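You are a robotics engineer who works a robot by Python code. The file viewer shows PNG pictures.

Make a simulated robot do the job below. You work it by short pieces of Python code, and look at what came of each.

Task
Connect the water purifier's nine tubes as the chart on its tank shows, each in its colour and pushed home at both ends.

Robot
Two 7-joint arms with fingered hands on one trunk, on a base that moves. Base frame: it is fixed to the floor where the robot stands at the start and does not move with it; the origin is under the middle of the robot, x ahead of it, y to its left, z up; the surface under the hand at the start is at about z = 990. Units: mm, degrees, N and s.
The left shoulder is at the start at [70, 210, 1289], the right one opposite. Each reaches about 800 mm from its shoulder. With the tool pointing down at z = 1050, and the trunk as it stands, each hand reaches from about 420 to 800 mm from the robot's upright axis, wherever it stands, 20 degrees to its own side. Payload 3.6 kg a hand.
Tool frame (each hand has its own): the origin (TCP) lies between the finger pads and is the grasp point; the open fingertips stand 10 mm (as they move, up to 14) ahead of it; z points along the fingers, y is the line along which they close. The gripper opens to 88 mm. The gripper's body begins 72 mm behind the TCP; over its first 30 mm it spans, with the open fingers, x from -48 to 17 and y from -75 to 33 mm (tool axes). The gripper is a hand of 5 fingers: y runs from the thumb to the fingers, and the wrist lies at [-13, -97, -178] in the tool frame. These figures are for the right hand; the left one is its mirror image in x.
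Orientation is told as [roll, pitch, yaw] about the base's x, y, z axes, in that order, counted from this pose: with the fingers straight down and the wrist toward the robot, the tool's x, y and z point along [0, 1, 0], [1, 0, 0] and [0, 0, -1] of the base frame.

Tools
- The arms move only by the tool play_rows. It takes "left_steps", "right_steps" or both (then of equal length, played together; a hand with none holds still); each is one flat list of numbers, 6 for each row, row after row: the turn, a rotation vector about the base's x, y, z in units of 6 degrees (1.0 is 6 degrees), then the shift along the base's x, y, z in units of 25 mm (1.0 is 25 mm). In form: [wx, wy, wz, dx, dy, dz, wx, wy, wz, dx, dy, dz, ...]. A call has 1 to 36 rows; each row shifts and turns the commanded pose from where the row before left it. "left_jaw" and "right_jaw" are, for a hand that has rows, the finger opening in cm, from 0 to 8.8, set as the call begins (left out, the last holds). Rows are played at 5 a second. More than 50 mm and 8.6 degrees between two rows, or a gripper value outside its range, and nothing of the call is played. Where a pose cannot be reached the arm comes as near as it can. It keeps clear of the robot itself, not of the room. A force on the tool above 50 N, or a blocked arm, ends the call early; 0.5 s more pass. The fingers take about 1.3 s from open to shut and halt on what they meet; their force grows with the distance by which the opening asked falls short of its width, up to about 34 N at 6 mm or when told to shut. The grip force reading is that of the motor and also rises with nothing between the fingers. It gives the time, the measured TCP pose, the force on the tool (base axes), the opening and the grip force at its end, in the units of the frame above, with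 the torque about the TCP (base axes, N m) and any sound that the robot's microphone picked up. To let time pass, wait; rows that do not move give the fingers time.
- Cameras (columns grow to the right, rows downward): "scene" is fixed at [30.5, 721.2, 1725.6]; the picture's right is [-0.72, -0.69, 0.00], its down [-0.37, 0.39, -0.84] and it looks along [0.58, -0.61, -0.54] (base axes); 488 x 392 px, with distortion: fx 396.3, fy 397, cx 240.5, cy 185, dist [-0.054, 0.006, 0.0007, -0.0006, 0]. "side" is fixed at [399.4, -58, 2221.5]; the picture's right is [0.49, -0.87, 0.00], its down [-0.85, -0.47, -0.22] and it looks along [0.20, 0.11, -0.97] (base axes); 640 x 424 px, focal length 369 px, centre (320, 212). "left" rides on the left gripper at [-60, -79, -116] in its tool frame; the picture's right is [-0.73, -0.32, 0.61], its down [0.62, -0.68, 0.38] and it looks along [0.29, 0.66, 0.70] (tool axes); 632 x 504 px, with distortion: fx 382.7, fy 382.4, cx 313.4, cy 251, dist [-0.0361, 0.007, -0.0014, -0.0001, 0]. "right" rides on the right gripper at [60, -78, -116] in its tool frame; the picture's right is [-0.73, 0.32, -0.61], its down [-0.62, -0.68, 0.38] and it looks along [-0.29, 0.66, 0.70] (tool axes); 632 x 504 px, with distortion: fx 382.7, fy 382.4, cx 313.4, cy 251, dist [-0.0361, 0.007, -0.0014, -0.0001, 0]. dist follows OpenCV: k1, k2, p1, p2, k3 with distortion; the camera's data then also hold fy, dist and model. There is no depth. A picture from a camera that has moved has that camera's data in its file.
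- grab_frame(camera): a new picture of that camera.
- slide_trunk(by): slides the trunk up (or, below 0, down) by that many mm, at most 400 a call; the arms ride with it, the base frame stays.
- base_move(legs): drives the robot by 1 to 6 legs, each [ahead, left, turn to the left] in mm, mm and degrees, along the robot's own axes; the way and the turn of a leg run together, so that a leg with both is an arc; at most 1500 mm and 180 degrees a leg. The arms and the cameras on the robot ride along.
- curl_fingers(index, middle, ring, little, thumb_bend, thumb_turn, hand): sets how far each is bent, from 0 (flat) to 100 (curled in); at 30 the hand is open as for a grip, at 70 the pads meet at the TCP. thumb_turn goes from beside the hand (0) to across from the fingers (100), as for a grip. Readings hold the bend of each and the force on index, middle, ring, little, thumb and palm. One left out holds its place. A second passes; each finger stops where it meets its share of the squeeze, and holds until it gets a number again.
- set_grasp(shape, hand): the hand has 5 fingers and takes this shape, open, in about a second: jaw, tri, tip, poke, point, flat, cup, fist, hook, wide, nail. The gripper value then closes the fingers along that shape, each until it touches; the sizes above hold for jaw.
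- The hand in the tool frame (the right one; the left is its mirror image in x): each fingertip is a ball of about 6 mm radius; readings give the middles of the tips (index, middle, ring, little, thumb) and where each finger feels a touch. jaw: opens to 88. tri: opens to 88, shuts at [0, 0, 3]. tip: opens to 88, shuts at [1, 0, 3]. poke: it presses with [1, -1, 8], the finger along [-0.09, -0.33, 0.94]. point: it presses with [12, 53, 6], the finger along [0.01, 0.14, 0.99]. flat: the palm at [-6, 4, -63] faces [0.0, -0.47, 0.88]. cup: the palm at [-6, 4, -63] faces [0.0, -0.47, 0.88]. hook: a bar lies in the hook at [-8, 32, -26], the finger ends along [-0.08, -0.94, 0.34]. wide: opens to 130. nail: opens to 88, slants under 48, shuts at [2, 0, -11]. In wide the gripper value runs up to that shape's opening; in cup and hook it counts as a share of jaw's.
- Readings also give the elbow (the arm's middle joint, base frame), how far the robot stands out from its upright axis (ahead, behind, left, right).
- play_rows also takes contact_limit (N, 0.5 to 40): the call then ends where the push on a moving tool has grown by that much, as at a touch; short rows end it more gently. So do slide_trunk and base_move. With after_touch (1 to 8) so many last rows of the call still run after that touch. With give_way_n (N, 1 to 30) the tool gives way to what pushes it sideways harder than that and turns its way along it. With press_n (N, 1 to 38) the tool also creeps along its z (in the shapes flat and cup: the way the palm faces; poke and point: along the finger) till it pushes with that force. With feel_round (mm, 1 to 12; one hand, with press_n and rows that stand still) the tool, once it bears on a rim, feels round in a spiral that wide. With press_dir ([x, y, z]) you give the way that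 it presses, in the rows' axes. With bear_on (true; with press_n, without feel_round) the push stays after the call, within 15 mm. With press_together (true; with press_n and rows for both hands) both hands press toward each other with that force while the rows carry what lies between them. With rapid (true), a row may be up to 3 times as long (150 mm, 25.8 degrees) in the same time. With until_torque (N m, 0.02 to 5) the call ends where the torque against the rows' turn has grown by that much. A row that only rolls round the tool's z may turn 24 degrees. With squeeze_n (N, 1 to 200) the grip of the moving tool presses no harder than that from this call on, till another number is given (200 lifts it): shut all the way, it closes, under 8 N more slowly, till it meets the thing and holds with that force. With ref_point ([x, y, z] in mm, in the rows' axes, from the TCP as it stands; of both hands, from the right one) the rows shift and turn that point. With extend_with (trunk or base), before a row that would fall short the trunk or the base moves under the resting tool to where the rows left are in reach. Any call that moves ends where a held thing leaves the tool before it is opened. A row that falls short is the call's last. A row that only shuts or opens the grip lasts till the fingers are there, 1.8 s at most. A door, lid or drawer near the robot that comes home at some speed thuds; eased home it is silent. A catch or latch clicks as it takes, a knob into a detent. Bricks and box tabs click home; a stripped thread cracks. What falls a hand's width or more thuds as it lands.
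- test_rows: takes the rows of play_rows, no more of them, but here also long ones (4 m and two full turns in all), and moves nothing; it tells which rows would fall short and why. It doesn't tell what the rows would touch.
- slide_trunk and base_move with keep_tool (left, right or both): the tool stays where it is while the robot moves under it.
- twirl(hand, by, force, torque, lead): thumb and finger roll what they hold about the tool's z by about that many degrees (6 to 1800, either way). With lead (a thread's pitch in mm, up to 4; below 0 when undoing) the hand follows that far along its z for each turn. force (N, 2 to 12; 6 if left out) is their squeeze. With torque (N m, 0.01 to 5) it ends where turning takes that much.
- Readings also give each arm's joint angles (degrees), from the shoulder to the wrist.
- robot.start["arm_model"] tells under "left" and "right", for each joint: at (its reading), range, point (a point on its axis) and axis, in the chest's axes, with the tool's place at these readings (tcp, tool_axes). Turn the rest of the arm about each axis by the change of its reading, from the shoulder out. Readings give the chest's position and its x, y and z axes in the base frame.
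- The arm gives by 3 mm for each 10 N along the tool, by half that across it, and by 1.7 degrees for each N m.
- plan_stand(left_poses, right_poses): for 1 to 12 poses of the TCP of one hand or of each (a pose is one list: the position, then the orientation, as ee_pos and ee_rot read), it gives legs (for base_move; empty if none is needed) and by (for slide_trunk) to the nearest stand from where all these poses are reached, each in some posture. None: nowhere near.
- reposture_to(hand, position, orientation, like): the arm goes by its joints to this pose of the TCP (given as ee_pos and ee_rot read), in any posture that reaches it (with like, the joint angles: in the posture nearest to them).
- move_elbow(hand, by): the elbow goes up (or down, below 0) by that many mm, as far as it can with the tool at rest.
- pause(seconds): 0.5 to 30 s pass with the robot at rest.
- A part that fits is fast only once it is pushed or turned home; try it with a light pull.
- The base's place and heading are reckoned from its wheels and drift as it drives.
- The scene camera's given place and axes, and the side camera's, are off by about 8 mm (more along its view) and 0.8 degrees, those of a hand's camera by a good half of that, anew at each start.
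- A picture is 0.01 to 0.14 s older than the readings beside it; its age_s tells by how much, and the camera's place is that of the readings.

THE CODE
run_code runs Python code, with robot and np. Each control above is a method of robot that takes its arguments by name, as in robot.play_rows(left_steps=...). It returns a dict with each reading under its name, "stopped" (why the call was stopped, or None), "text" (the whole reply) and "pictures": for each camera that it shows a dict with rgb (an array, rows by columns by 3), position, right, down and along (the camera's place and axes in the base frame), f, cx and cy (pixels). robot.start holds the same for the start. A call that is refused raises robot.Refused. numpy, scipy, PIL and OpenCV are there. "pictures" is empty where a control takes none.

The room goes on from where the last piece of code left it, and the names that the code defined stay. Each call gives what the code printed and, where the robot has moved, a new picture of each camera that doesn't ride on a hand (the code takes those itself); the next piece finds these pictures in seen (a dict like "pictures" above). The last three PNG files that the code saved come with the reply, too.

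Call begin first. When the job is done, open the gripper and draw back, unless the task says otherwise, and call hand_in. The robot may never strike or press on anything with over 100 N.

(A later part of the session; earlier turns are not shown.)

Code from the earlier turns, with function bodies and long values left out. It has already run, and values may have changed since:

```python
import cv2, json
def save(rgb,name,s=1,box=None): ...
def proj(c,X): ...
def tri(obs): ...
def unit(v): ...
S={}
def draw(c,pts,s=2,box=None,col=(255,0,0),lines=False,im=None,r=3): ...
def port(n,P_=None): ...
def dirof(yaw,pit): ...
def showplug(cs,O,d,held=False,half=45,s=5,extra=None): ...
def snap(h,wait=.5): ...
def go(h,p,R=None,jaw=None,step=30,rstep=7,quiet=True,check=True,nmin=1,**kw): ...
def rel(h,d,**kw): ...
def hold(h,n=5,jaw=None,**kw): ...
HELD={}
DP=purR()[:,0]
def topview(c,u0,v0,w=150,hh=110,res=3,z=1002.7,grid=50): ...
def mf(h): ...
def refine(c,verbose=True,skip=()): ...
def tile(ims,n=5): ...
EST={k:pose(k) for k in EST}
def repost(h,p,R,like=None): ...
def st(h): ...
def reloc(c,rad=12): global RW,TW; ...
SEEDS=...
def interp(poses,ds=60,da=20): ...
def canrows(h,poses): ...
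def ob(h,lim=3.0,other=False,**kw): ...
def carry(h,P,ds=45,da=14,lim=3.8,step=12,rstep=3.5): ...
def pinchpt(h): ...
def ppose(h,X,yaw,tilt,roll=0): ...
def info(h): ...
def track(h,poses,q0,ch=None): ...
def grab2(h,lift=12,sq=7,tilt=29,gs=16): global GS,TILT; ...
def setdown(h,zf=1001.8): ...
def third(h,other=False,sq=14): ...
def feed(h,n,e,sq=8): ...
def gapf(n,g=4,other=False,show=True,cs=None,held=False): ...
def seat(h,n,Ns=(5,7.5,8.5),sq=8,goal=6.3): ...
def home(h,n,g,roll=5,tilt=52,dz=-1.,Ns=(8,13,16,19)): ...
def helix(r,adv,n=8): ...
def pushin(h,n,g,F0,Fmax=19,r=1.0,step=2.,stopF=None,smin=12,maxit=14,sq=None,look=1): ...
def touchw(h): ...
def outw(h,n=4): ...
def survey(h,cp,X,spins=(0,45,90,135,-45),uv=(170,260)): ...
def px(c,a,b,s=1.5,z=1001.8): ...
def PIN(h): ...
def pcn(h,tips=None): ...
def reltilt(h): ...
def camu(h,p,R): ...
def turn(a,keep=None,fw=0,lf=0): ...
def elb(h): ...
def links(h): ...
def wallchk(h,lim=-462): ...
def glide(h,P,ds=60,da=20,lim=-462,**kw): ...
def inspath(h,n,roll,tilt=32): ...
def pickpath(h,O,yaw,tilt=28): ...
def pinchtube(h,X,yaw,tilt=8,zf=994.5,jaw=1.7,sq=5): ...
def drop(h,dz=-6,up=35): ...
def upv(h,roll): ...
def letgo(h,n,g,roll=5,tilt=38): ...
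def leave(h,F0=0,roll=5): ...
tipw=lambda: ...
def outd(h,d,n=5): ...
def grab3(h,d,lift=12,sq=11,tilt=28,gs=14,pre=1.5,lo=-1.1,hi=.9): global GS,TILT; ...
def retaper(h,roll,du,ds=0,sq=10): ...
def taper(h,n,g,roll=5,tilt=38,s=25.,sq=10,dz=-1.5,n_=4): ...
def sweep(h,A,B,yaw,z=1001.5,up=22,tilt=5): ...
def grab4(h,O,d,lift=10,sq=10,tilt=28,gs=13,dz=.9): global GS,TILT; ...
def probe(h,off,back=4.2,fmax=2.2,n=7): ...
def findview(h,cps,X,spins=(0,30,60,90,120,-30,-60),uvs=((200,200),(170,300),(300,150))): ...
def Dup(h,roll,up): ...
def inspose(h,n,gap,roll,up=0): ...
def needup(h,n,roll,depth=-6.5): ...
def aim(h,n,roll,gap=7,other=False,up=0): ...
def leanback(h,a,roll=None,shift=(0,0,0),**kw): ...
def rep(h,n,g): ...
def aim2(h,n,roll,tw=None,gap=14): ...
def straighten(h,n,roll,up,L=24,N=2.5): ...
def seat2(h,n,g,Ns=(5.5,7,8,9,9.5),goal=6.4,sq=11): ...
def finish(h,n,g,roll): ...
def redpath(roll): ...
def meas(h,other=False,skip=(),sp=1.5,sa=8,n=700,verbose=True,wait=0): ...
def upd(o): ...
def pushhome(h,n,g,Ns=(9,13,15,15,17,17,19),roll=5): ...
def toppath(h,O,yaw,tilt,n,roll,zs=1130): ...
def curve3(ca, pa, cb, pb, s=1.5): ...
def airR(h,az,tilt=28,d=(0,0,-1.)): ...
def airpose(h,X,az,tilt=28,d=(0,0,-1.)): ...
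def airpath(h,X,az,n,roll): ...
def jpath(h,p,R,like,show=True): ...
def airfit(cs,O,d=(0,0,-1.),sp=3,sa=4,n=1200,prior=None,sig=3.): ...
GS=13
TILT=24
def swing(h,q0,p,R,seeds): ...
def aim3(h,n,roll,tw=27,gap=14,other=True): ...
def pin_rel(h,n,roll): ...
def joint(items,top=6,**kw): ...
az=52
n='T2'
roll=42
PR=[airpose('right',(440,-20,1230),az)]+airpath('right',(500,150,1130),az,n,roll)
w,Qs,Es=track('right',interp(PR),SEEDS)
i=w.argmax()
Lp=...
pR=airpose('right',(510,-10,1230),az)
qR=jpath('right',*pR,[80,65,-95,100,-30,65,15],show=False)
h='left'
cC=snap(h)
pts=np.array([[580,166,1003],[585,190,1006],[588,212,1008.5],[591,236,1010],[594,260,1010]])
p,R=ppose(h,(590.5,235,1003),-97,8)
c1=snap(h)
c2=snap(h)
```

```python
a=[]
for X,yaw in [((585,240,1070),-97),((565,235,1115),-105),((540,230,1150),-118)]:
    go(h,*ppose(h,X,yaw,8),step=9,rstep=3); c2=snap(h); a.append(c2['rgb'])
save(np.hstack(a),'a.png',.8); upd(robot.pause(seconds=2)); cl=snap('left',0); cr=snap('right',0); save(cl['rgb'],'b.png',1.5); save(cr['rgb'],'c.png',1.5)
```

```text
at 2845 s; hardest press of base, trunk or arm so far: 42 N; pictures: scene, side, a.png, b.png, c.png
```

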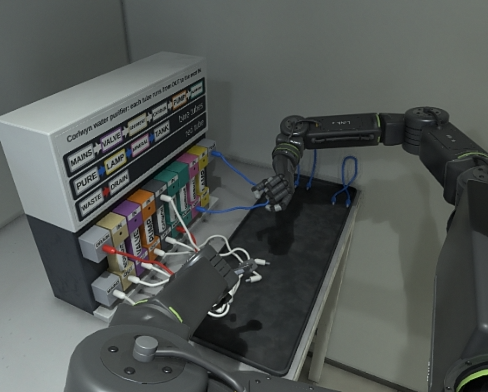

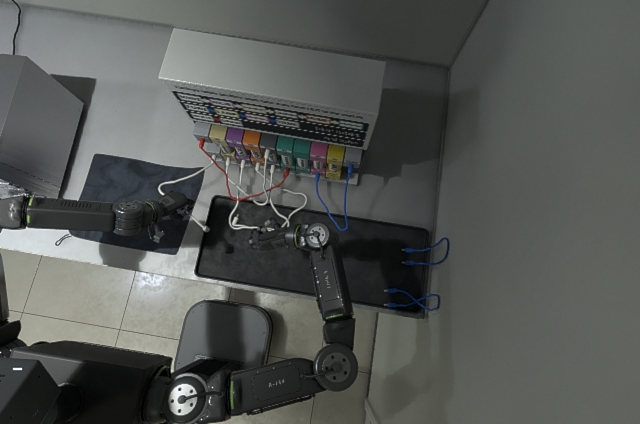

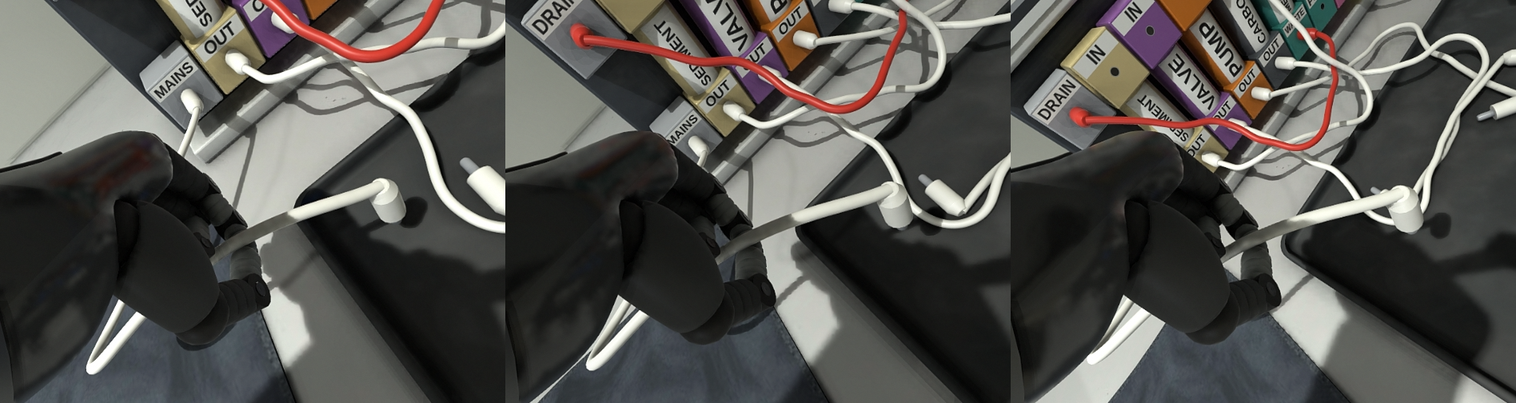

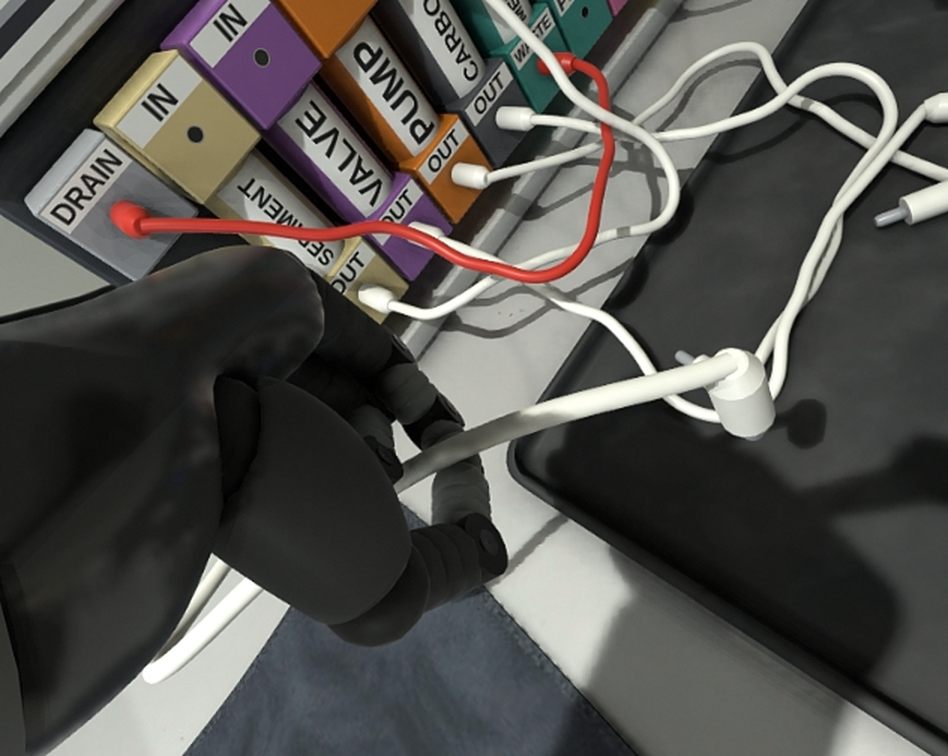

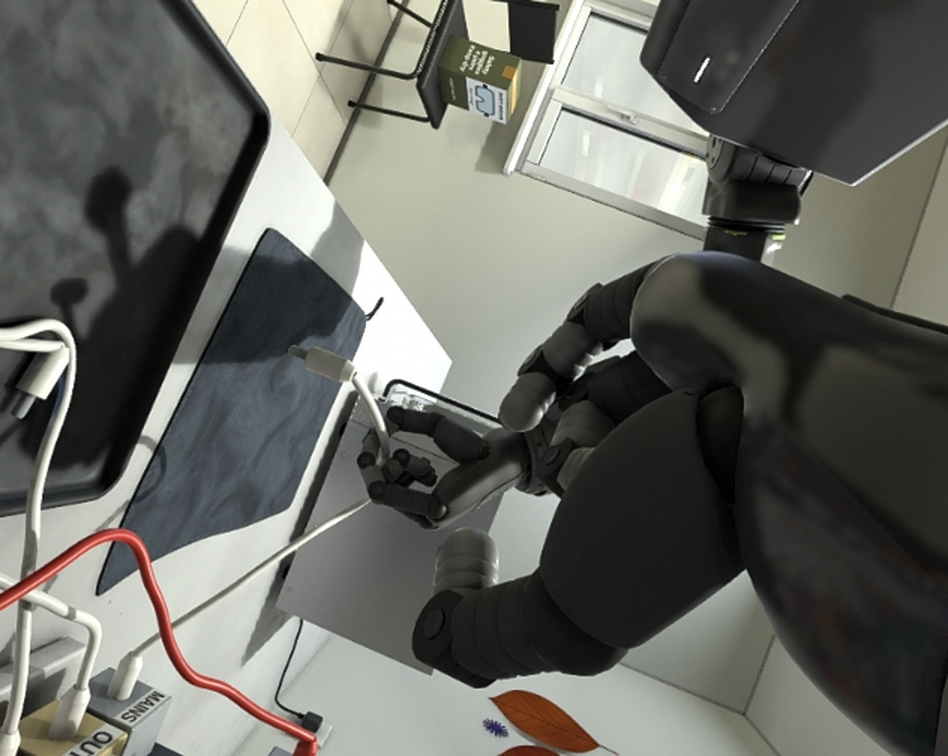

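```python
def airapproach(h,O,az,tilt=25,gs=13):
    o_='left' if h=='right' else 'right'; d=np.array([0,0,-1.]); a=[]
    hold(h,3,jaw=2.4,squeeze_n=20)
    p,R=airpose(h,O-gs*d,az,tilt); A=dirof(az,0)
    P=[(p-90*A+[0,0,25],R),(p-24*A,R),(p,R)]; ok,t=canrows(h,P); assert ok,t
    glide(h,P[:1]); c1=snap(h); c2=snap(o_,0); O,d_,sb=airfit([c1,c2],O,d,sp=2.5,sig=5); a.append(showplug([c1,c2],O,d_))
    p,R=airpose(h,O-gs*d,az,tilt); go(h,p-22*A+[0,0,2],R,step=10,contact_limit=3)
    c1=snap(h); c2=snap(o_,0); O,d_,sb=airfit([c1,c2],O,d,sp=2,sig=4); a.append(showplug([c1,c2],O,d_)); st(h)
    return O,d_,np.vstack(a)
def airclose(h,O,az,tilt=25,gs=13,sq=10):
    global GS,TILT
    d=np.array([0,0,-1.]); A=dirof(az,0); a=[]
    p,R=airpose(h,O-gs*d,az,tilt); go(h,p-8*A,R,step=4,contact_limit=2.5); hold(h,4,jaw=2.0)
    c=snap(h); O2,d2,sb=airfit([c],O,d,sp=1,sig=1.2); a.append(showplug([c],O2,d2)); O3=(O+O2)/2; O3[2]=O2[2]
    p,R=airpose(h,O3-gs*d,az,tilt); go(h,p,R,step=2,contact_limit=2.5)
    for k in range(2):
        c=snap(h); O3,d2,sb=airfit([c],O3,d2,sp=1,sig=1.2); a.append(showplug([c],O3,d2)); e=O3-gs*d2-pinchpt(h); print('   off along/side/up',np.round([e@A,e@np.cross([0,0,1.],A),e[2]],1)); info(h)
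        if abs(e@A)<.9 or k: break
        rel(h,A*np.clip(e@A,-2,2),step=1)
    hold(h,8,jaw=0,squeeze_n=sq); info(h); print('   op',S[h+'_opening'],'out',outw(h))
    HELD.pop(h,None); GS=gs; TILT=tilt; O,d,cs=ob(h,8); a.append(showplug(cs,O,d,True)); return np.hstack(a)
reloc(cl); cl=snap('left',0); cr=snap('right',0)
T_,res=tri([(cl,np.array([735,362])/1.5),(cr,np.array([355,375])/1.5)]); print(T_,res,pinchpt('left'))
O,d,sb=airfit([cl,cr],T_+[0,0,-28],sig=6); save(showplug([cl,cr],O,d),'b.png',.7)
h='right'; az=55; O,d,im=airapproach(h,O,az); save(im,'a.png',.7)
```

```text
reloc 3 [-0.82  1.05  0.18  0.   -0.   -0.02] res 0.02 chest [  42.34  249.98 1378.5 ]
[ 502.02  173.27 1139.67] [array([-3.1, -1.3]), array([ 0. , -1.3])] [ 541.48  229.66 1151.77]
  air plug [ 502.8  173.1 1110.2] [ 0.02 -0.03 -1.  ] score 1.60
  air plug [ 504.4  174.6 1110.3] [-0.01 -0.02 -1.  ] score 1.53
  air plug [ 503.  173. 1110.] [-0.01 -0.02 -1.  ] score 1.59
right p [ 498.71  165.59 1123.7 ] q [ 68.  58. -92. 103. -27.  44.  10.] elb [ 278. -201. 1306.] F [-0.19  0.07  0.2 ] open 23.5 grip 0.1
at 2855 s; hardest press of base, trunk or arm so far: 42 N; pictures: scene, side, b.png, a.png
```

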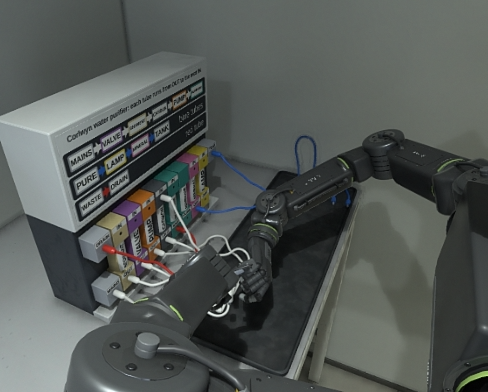

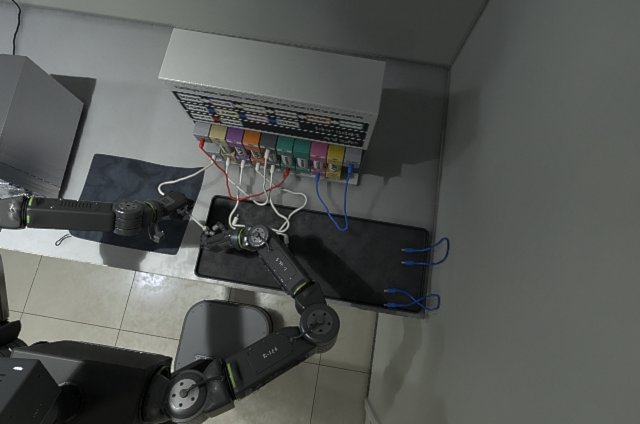

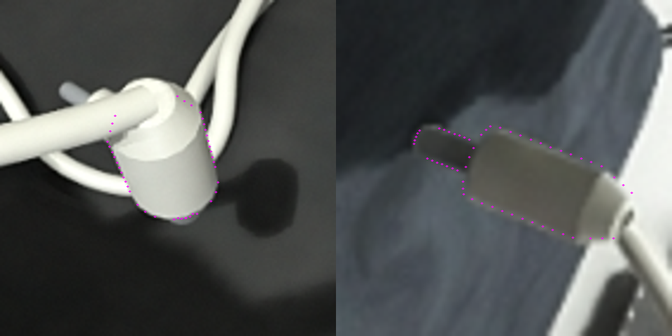

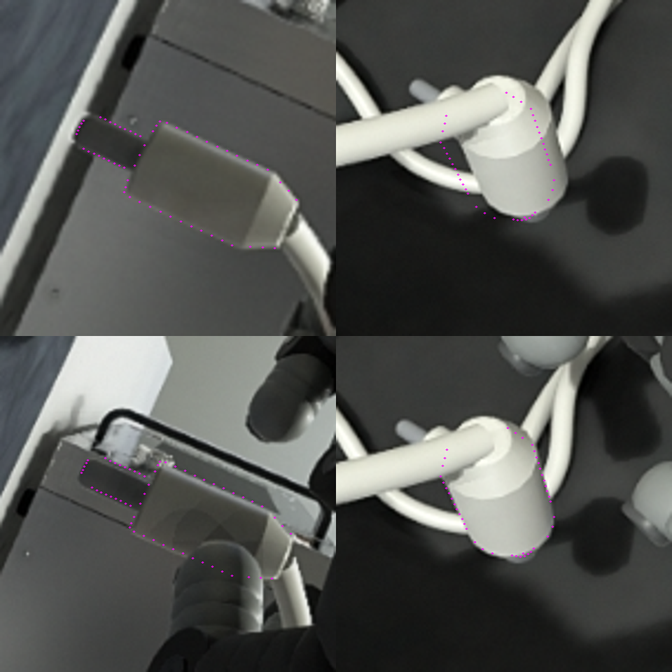

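```python
ims=[]; im=airclose(h,np.array([503.3,173.3,1110.]),az); save(im,'a.png',.7)
```

```text
air plug [ 503.   173.7 1110.1] [ 0.12 -0.03 -0.99] score 1.51
  air plug [ 502.3  173.1 1108.3] [-0.01 -0.04 -1.  ] score 1.71
   off along/side/up [-0.7 -0.3 -1.9]
   bend [71.0, 93.0] [50.0, 100.0] I [2.1, 15.5, -10.6] M [-7.0, -2.9, -39.0] T [2.0, -16.8, -11.1] ff [0.1, 0.1, 0.0] touch []
   bend [74.0, 100.0] [50.0, 100.0] I [2.9, 9.3, -11.3] M [-7.0, -2.4, -48.4] T [1.8, -11.9, -12.4] ff [8.1, 0.0, 8.2] touch [[2.0, 5.5, -10.5], [1.4, -8.6, -11.9]]
   op 9.3 out -0.9980347518529713
  t2864 tip [ 503.5  171.1 1096.4] yp [-72.5 -87.9] tilt 23.7 side -1.7 s 15.0 out 0.1 sc 1.70 ff 8.2 0.0 8.1 op 9.3
at 2864 s; hardest press of base, trunk or arm so far: 42 N; pictures: scene, side, a.png
```

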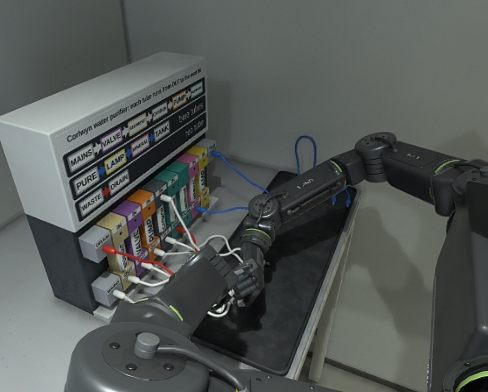

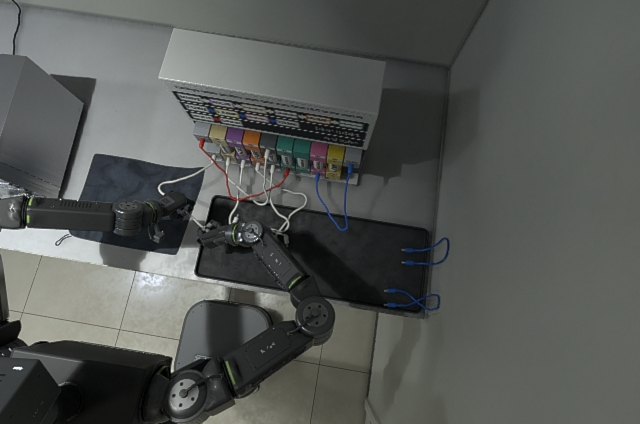

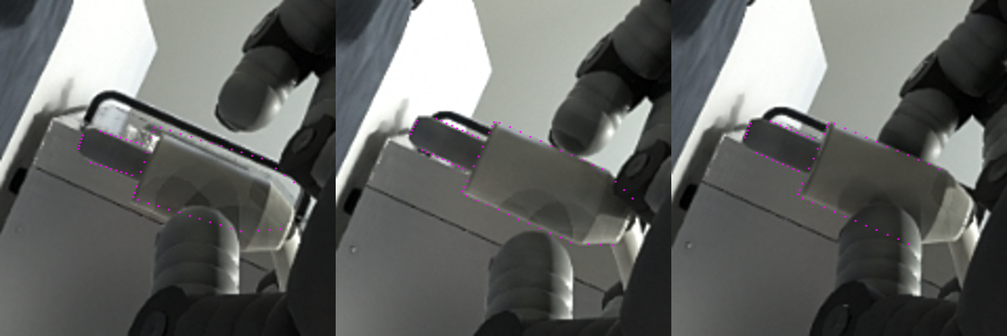

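```python
hold('left',6,jaw=3.2,squeeze_n=20); O,d,cs=ob(h,4)
snap('left',0); rel('left',[0,20,40],step=6,contact_limit=3); O,d,cs=ob(h,4)
rel('left',[-10,110,60],step=20,contact_limit=4); O,d,cs=ob(h,4); st('left')
Pn=port(n); P=[airpose(h,(510,150,1160),az,d=unit([.5,0,-.87])),ppose(h,[550,135,1205],-1.4,27,roll),ppose(h,[640,122,1210],-1.4,27,roll)]
ok,t=canrows(h,P+inspath(h,n,roll,27)); print(ok,t)
if ok:
    O,d,cs=carry(h,P,ds=50,da=18,lim=4); st(h)
save(tile(ims,6),'a.png',.45); save(cs[0]['rgb'],'b.png',1.3)
```

```text
t2866 tip [ 502.1  170.7 1095.7] yp [-142.1  -86.6] tilt 21.8 side 1.0 s 14.9 out 0.4 sc 1.67 ff 7.7 0.0 7.9 op 9.0
  t2868 tip [ 502.4  171.8 1096. ] yp [-126.7  -87.4] tilt 22.4 side 0.1 s 15.4 out 0.2 sc 1.67 ff 8.6 0.1 8.6 op 9.3
  t2874 tip [ 503.   171.4 1095.8] yp [-118.5  -87.6] tilt 22.7 side -0.4 s 15.4 out -0.6 sc 1.67 ff 8.6 0.1 8.7 op 9.3
left p [ 531.19  360.29 1242.1 ] q [ 124.   48. -123.  119.  -96.   41. -131.] elb [ 301.  676. 1490.] F [-0.6   0.11  0.1 ] open 32.1 grip 0.1
True every row is in reach
  t2877 tip [ 514.2  155.3 1114.6] yp [-34.  -72.8] tilt 18.4 side -4.3 s 15.6 out -0.2 sc 1.67 ff 8.6 0.0 8.7 op 9.3
  t2878 tip [ 521.4  142.3 1137.3] yp [-29.4 -60. ] tilt 14.1 side -4.7 s 15.6 out 1.6 sc 1.71 ff 8.4 0.1 8.8 op 9.3
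  t2880 tip [ 535.3  139.7 1145.3] yp [-18.6 -51.2] tilt 22.6 side -0.5 s 15.5 out -0.3 sc 1.59 ff 8.0 0.0 8.6 op 9.2
  t2881 tip [ 541.1  139.2 1157.4] yp [-11.7 -47.2] tilt 29.0 side 6.7 s 14.4 out 1.1 sc 1.35 ff 8.6 0.1 8.3 op 9.2
  t2883 tip [ 553.9  131.2 1171.3] yp [-22.1 -24.7] tilt 18.7 side -2.8 s 15.4 out -0.2 sc 1.93 ff 8.6 0.0 8.3 op 9.2
  t2884 tip [ 564.7  129.9 1188.1] yp [-18.7 -11.4] tilt 17.4 side -3.5 s 15.5 out 0.1 sc 1.99 ff 8.5 0.0 8.2 op 9.2
  t2886 tip [ 571.   130.7 1199.8] yp [-14.3   6.3] tilt 12.2 side -8.0 s 15.3 out 1.6 sc 1.95 ff 8.4 0.0 8.1 op 9.2
  t2887 tip [ 574.8  132.1 1211.4] yp [-5.7 11.1] tilt 15.9 side -4.4 s 15.1 out 0.5 sc 1.79 ff 8.2 0.0 8.0 op 9.2
  t2889 tip [ 621.6  126.1 1219.4] yp [-7.1 22.3] tilt 6.4 side -10.6 s 15.9 out 1.5 sc 1.73 ff 8.3 0.0 8.0 op 9.1
  t2890 tip [ 666.   119.8 1215.1] yp [-5.3 10. ] tilt 16.9 side -3.7 s 14.7 out 1.6 sc 1.90 ff 8.2 0.1 7.9 op 9.1
right p [ 642.83  128.53 1201.4 ] q [ 105.   37. -110.   97.  -98.   66.   -9.] elb [ 360. -123. 1438.] F [ 0.05 -0.44  0.4 ] open 9.1 grip 9.8
at 2890 s; hardest press of base, trunk or arm so far: 42 N; pictures: scene, side, a.png, b.png
```

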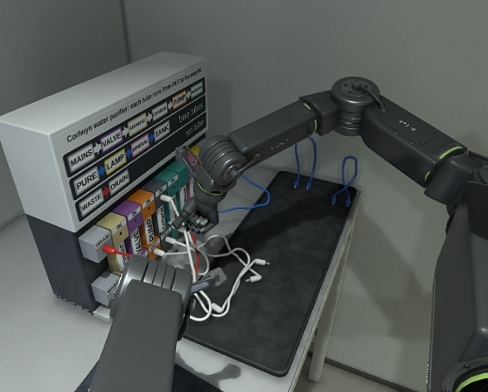

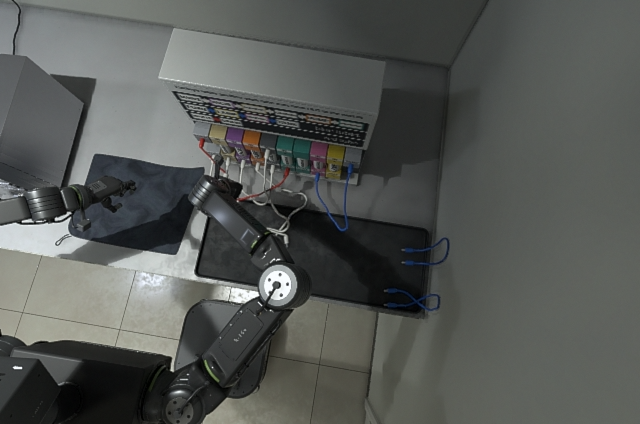

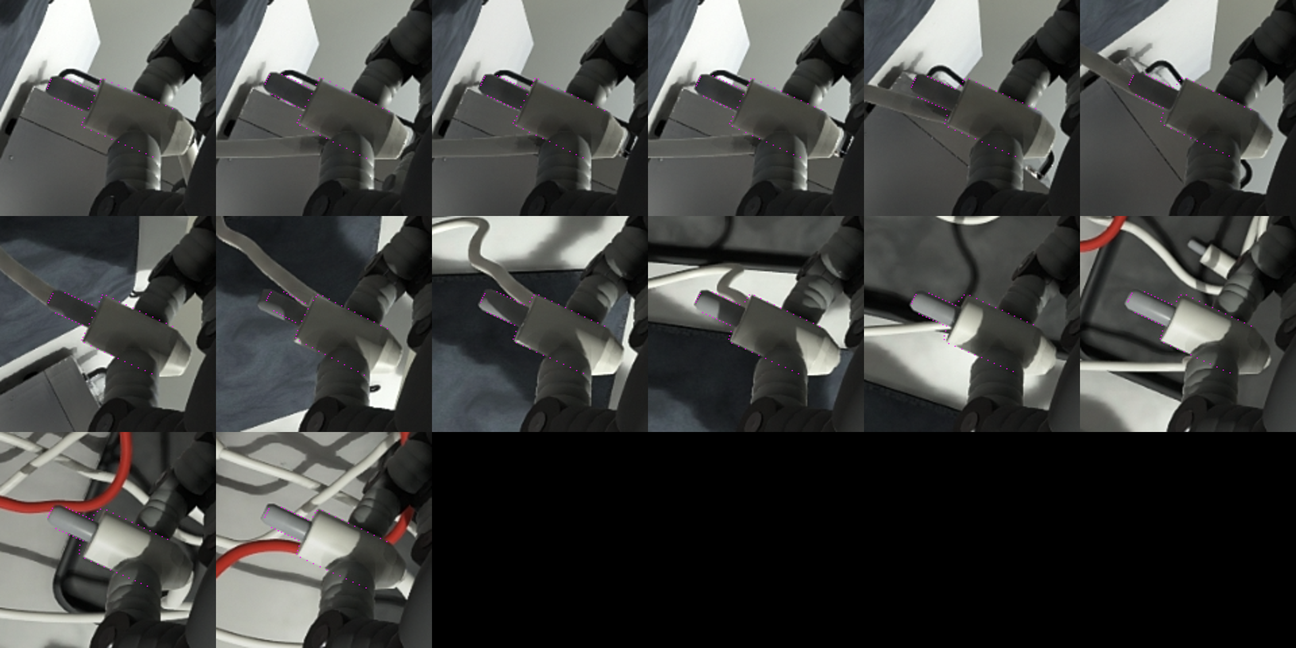

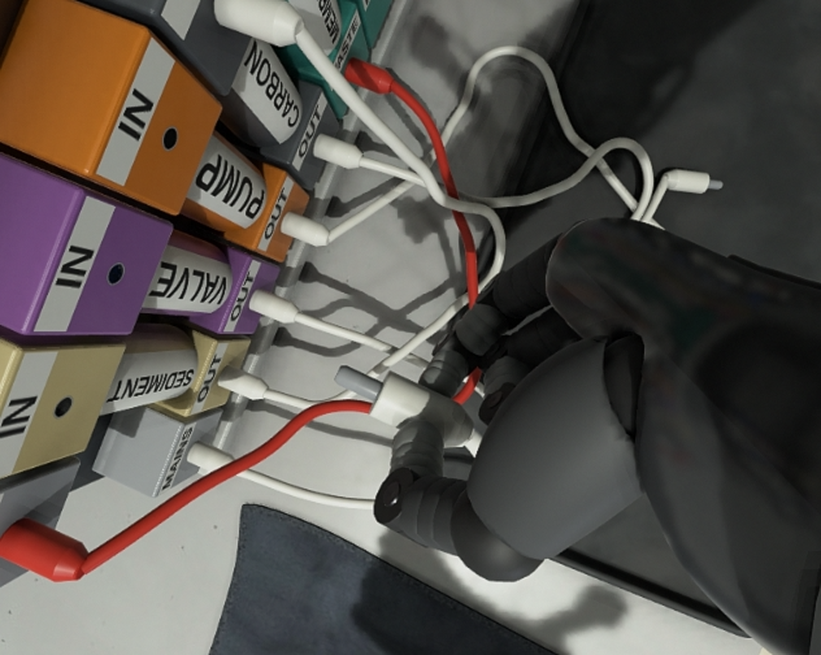

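```python
p,R=findview('left',[(590,400,1270),(560,400,1270),(560,420,1300)],(715,125,1195),uvs=((200,200),(170,250),(250,150),(300,150)))
glide('left',[(p,R)]); st('left'); cl=snap('left'); refine(cl); cr=snap('right'); reloc(cr)
ims=[]; O,d,cs=ob(h,6,other=True,n=1500); save(ims[-1],'a.png'); save(cl['rgb'],'b.png',1.3)
```

```text
view (590, 400, 1270) (200, 200) 60 [ 621.  281. 1180.]
left p [ 620.25  280.76 1179.9 ] q [  62.   42.  -78.   84.  -35.   25. -160.] elb [ 332.  643. 1266.] F [0.13 0.38 0.1 ] open 32.1 grip 0.1
refine ['T1', 'T2', 'T3'] [ 0.   -0.5   0.91 -0.02 -0.01 -0.  ] res 0.06
reloc 3 [-0.16 -0.5  -0.02  0.    0.   -0.  ] res 0.04 chest [  42.13  251.74 1377.3 ]
  t2898 tip [ 666.1  119.3 1214.8] yp [-5.7  9.2] tilt 17.3 side -2.8 s 14.8 out 1.7 sc 1.93 ff 8.1 0.1 8.0 op 9.1
at 2898 s; hardest press of base, trunk or arm so far: 42 N; pictures: scene, side, a.png, b.png
```

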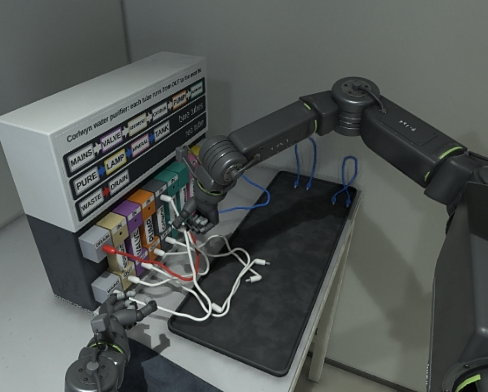

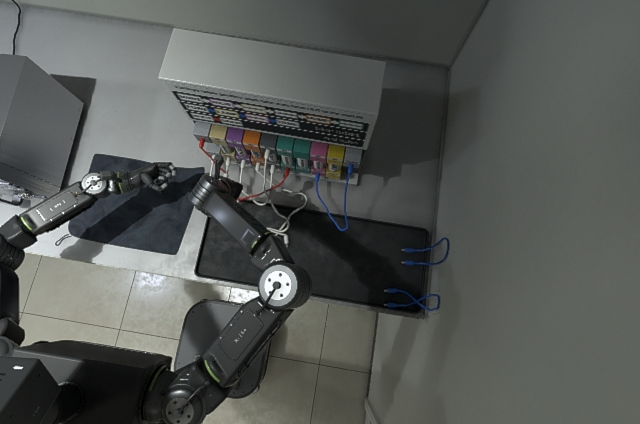

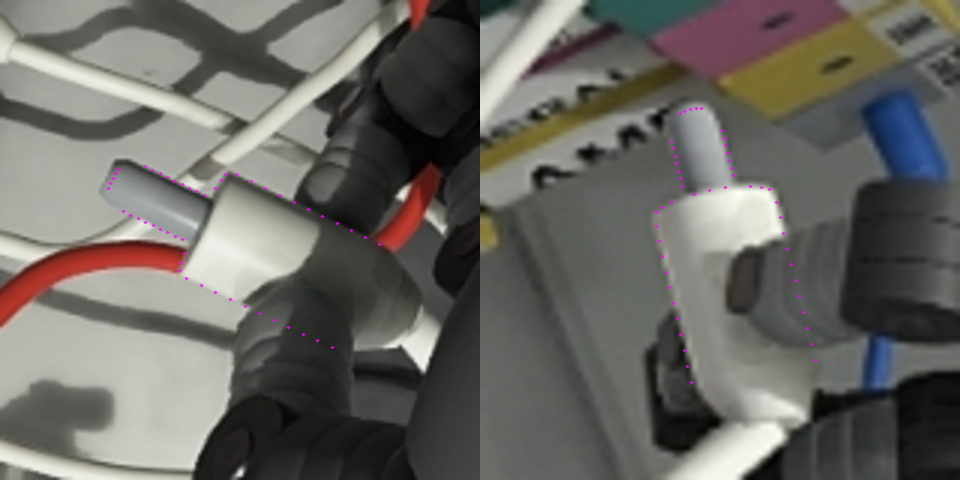

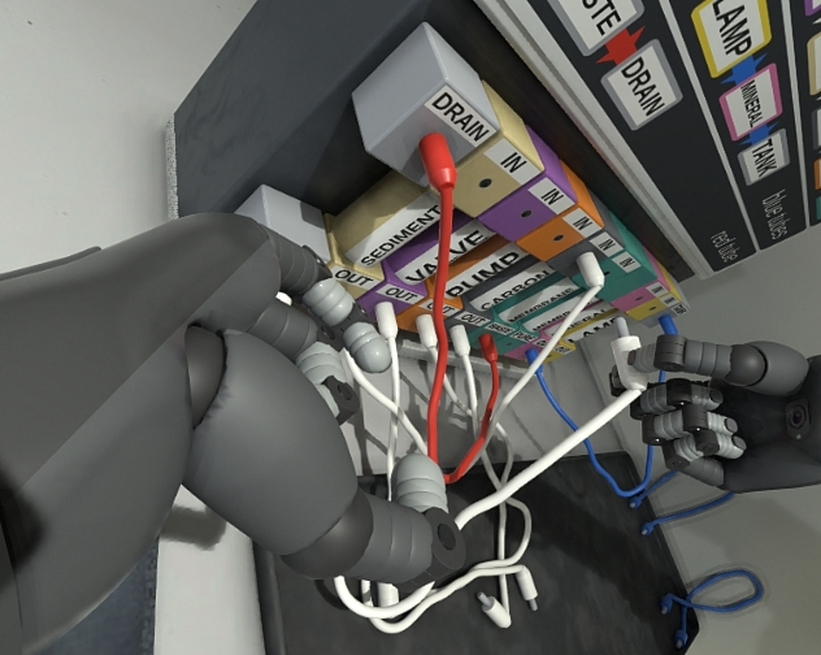

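```python
def views(h,n):
    o_='left' if h=='right' else 'right'; c=snap(h,0); c2=snap(o_,0); box=(180,220,420,400) if h=='right' else (220,200,460,380)
    a=cv2.resize(c['rgb'][box[1]:box[3],box[0]:box[2]],(640,480),interpolation=cv2.INTER_CUBIC)
    u=np.clip(proj(c2,port(n)-12*DP)[0].astype(int),55,[577,449]); b=cv2.resize(c2['rgb'][u[1]-55:u[1]+55,u[0]-55:u[0]+55],(480,480),interpolation=cv2.INTER_CUBIC)
    save(np.hstack([a,b]),'b.png')
ims=[]; up=aim3(h,n,roll,tw=27); st(h)
adv=feed(h,n,np.array([-7,0,0]),sq=10); views(h,n)
```

```text
t2900 tip [ 716.5  123.4 1190.4] yp [-7.8  7.5] tilt 17.3 side -3.3 s 14.9 out 1.6 sc 1.97 ff 8.1 0.0 8.0 op 9.1
  t2902 tip [ 735.4  120.  1190.5] yp [-8.   6.4] tilt 17.8 side -2.5 s 14.9 out 1.4 sc 1.91 ff 8.2 0.0 8.0 op 9.1
  t2903 tip [ 740.5  120.5 1190. ] yp [-7.6  7.2] tilt 17.2 side -2.7 s 14.8 out 1.6 sc 1.91 ff 8.2 0.0 8.1 op 9.1
  t2903 tip [ 740.9  120.5 1191.2] yp [-7.8  9.5] tilt 15.4 side -4.1 s 15.4 out 1.7 sc 1.84 ff 8.6 0.1 8.3 op 8.8
  aim [-14.3  -0.1   0. ] up 11.3 side 1.6 cam u -33.6
right p [ 725.66  129.43 1179.1 ] q [  98.   25. -107.   68.  -92.   65.  -25.] elb [ 395.  -63. 1407.] F [-0.01  0.85  0.7 ] open 7.9 grip 9.2
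   adv -0.6 [-0.  -0.5 -0.4]
   adv 0.8 [-1.3 -0.6 -0.3]
   adv 2.2 [-3.2 -0.4 -0.6]
at 2910 s; hardest press of base, trunk or arm so far: 42 N; pictures: scene, side, b.png
```

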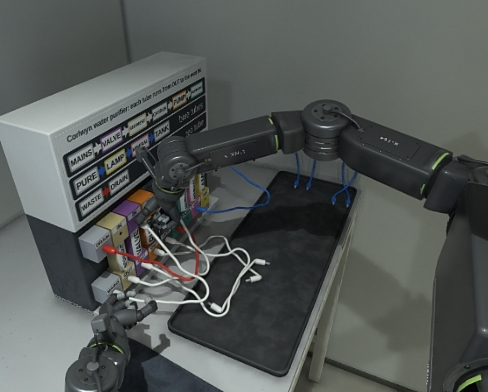

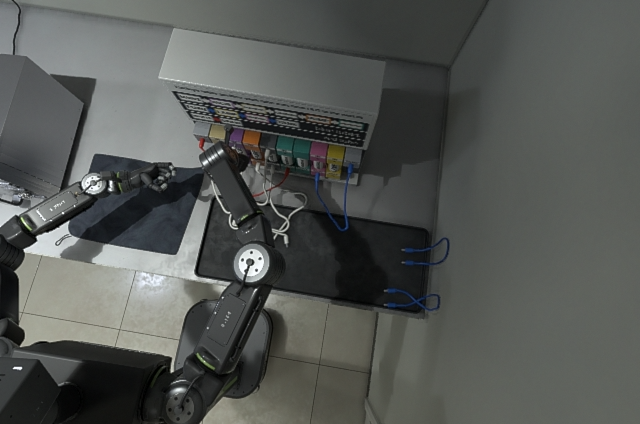

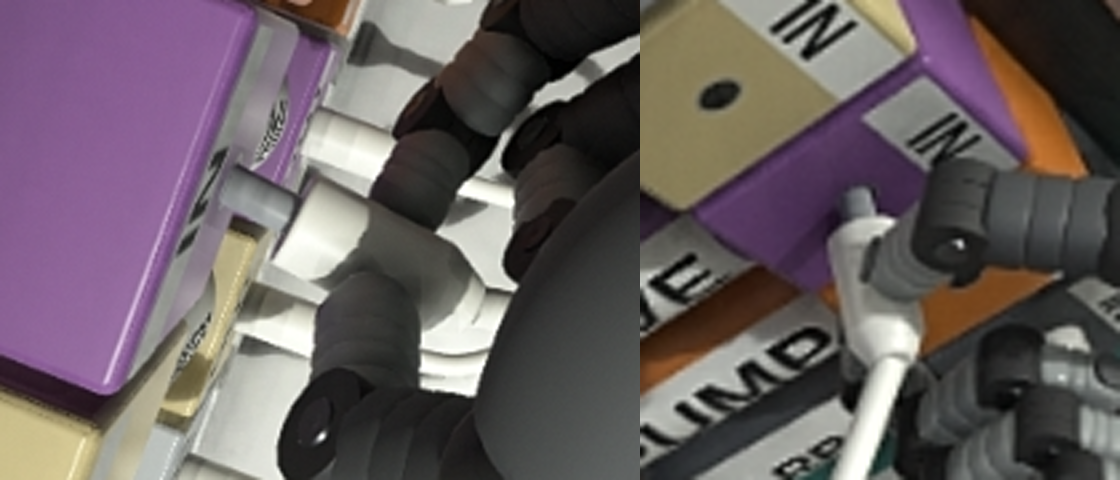

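```python
ims=[]; g=straighten(h,n,roll,up-1); g=seat2(h,n,g); info(h); views(h,n)
```

```text
gap 10.0 [-1.2 -3.2] sc 2.02 s 14.1 ff 8.8 8.1
     pinch [-24.   -1.1   1.6] F [-2.5  0.3 -1.1] dff 0.7 cam -17
   wig adv 3.8 F [-3.3  0.8 -1. ] []
   gap 5.8 [ 1.8 -3.5] sc 2.06 s 13.5 ff 10.4 10.4
     pinch [-19.3  -0.9   1.9] F [-3.3  0.7 -1. ] dff 0.0 cam -14
   bend [74.0, 100.0] [50.0, 100.0] I [4.8, 8.1, -9.9] M [-7.0, -2.4, -48.4] T [3.9, -13.4, -11.2] ff [10.4, 0.0, 10.4] touch [[6.3, 5.3, -7.9], [4.9, -8.9, -9.8]]
at 2916 s; hardest press of base, trunk or arm so far: 42 N; pictures: scene, side, b.png
```

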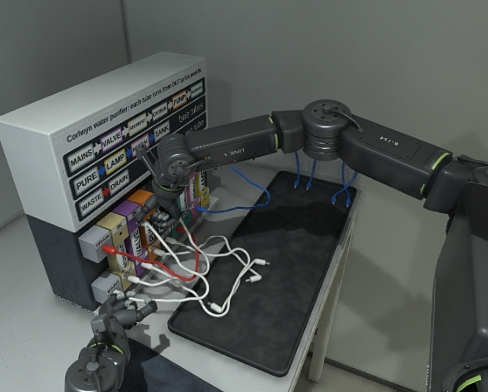

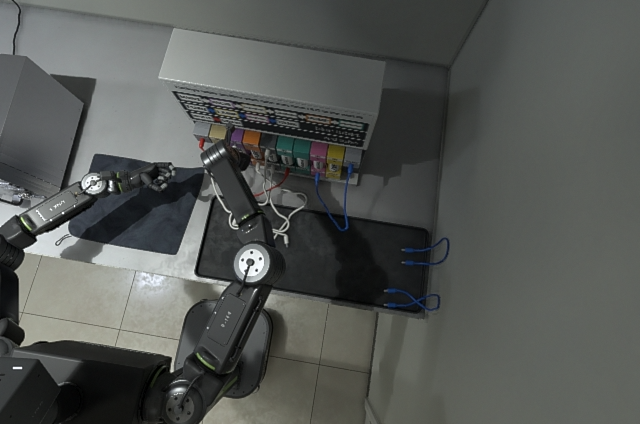

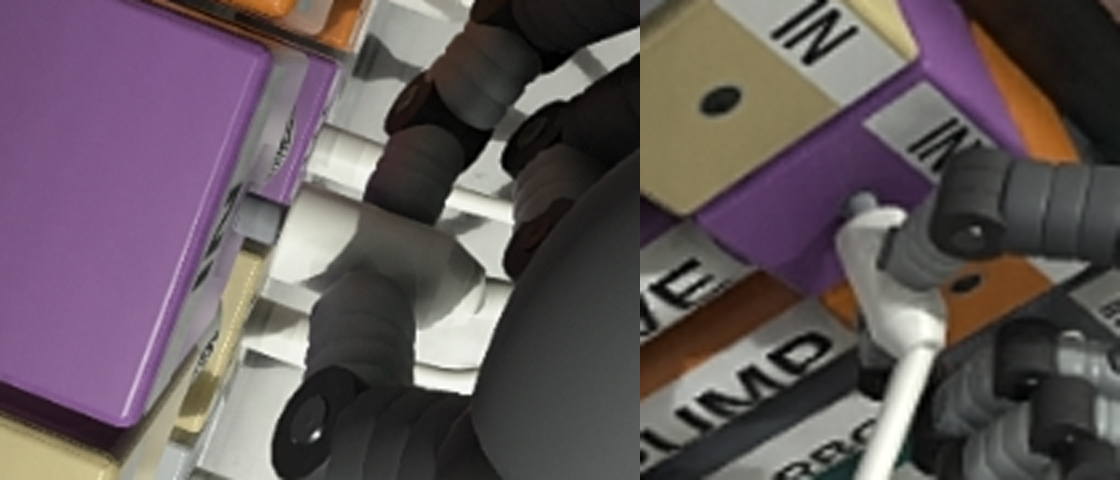

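```python
def taper2(h,n,g,roll,tilt=37,s=24.8,dz=-.4,sq=10):
    U=upv(h,roll); O,d=S['plug']; X0=port(n)-DP*(g+s); e=(O-d*s)-X0; e-=DP*(e@DP); X=X0+.3*e+dz*U
    p,R=ppose(h,X,-1.4,tilt,roll)
    for k in range(3):
        go(h,p,R,step=3,contact_limit=3,check=False); snap(h,0); 
        if np.linalg.norm(pinchpt(h)-X)<.8: break
    for k in range(3):
        hold(h,3); F0=mf(h); hold(h,7,jaw=0,squeeze_n=sq); w=outw(h,8); hold(h,3); snap(h,0); print('   out',w,'F',np.round(mf(h)-F0,1),'pin',pin_rel(h,n,roll),S[h+'_finger forces'])
        if w is not None and -.8<w<3.2: return F0
        if k==2: raise RuntimeError('taper grip off')
        hold(h,4,jaw=1.9); rel(h,-U*np.clip(((w if w is not None else 5)-1.3)*.35,-1.5,1.5),step=1)
def finish2(h,n,g,roll,Ns=(8,12,14,15,17,17)):
    assert g<7.1
    g=letgo(h,n,g,roll); assert g<8.5
    F0=taper2(h,n,g,roll); g=gapf(n,g,held=True)
    g,ok=pushhome(h,n,g,Ns=Ns); print(pin_rel(h,n,roll))
    if ok: leave(h,F0,roll); g=gapf(n,0.)
    return g,ok,F0
ims=[]; g,ok,F0=finish2(h,n,g,roll); views(h,n)
```

```text
gap 6.1 [0.6 3.8] sc 1.97 s 29.1 ff 0.0 0.0
   out 2.7661486848372787 F [-2.7 -0.3 -0.1] pin [-30.9  -1.3  -0.8] [8.6, 0.0, 0.0, 0.0, 8.4, 0.0]
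   gap 6.2 [-3.2  0.8] sc 2.17 s 25.0 ff 8.6 8.4
   wig adv 2.2 F [-7.7 -0.1 -0.1] []
   gap 5.0 [-2.2  1.1] sc 2.18 s 24.0 ff 12.7 11.0
   wig adv 2.7 F [-8.6  0.9  0.2] []
   gap 2.1 [-1.  3.] sc 1.99 s 22.9 ff 11.7 13.2
HEARD snap
   wig adv 4.1 F [-12.9   0.5  -2.7] []
   gap -0.2 [-0.9  0.1] sc 2.04 s 21.7 ff 13.3 14.0
HOME T2 gap -0.2
[-21.8  -0.3  -0.9]
   gap -0.1 [-1.5  0.4] sc 2.03 s 35.2 ff 0.1 0.0
at 2946 s; hardest press of base, trunk or arm so far: 42 N; pictures: scene, side, b.png
```

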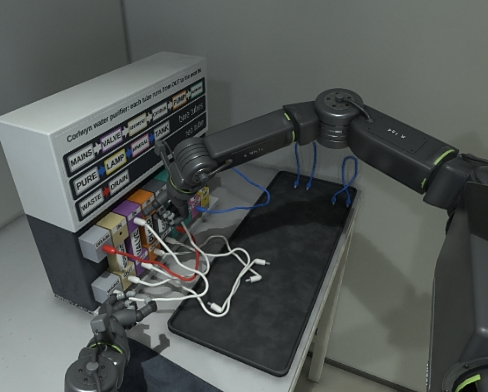

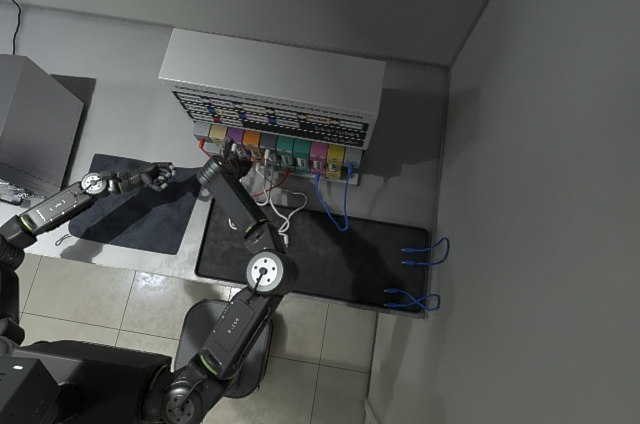

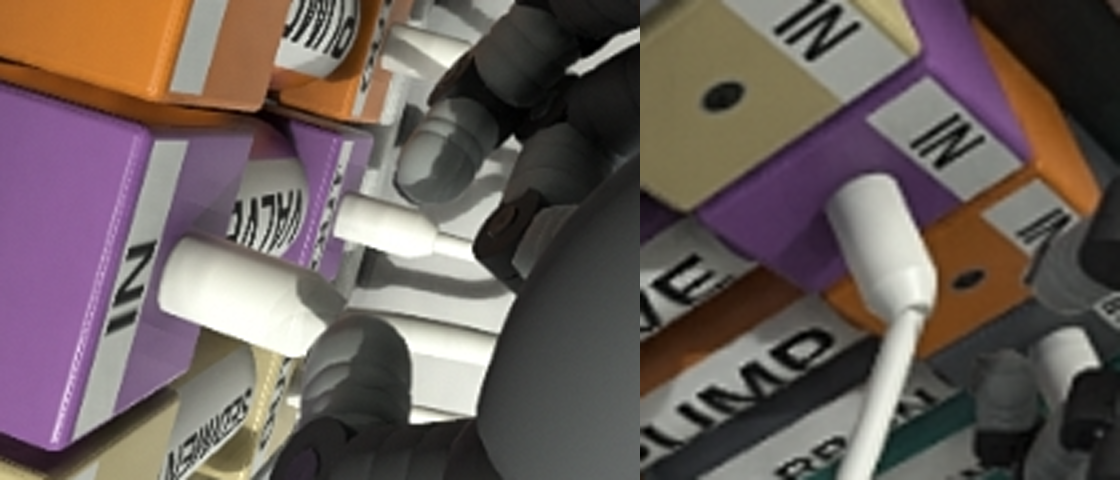

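```python
rel(h,[-25,-5,35],step=10,contact_limit=5); rel(h,[-100,-30,20],step=25); st(h)
pl,Rl=EST['left']; glide('left',[(pl+[-60,40,70],Rl)])
c=survey('right',np.array([440,10,1270.]),np.array([570,30,1002.]),uv=(200,230)); st('right'); save(c['rgb'],'a.png',1.5); save(topview(c,570,50,220,150,res=2.4),'b.png'); cA=c
```

```text
right p [ 597.89   75.09 1253.6 ] q [ 114.   50. -111.  115. -105.   71.    3.] elb [ 313. -176. 1455.] F [-0.36 -0.72  0.5 ] open 22.4 grip 0.1
right p [ 474.49  -25.61 1127.3 ] q [ 110.   80. -124.  128. -119.   54.  -92.] elb [ 182. -256. 1384.] F [ 0.6  -0.11 -0.8 ] open 22.4 grip 0.1
at 2957 s; hardest press of base, trunk or arm so far: 42 N; pictures: scene, side, a.png, b.png
```

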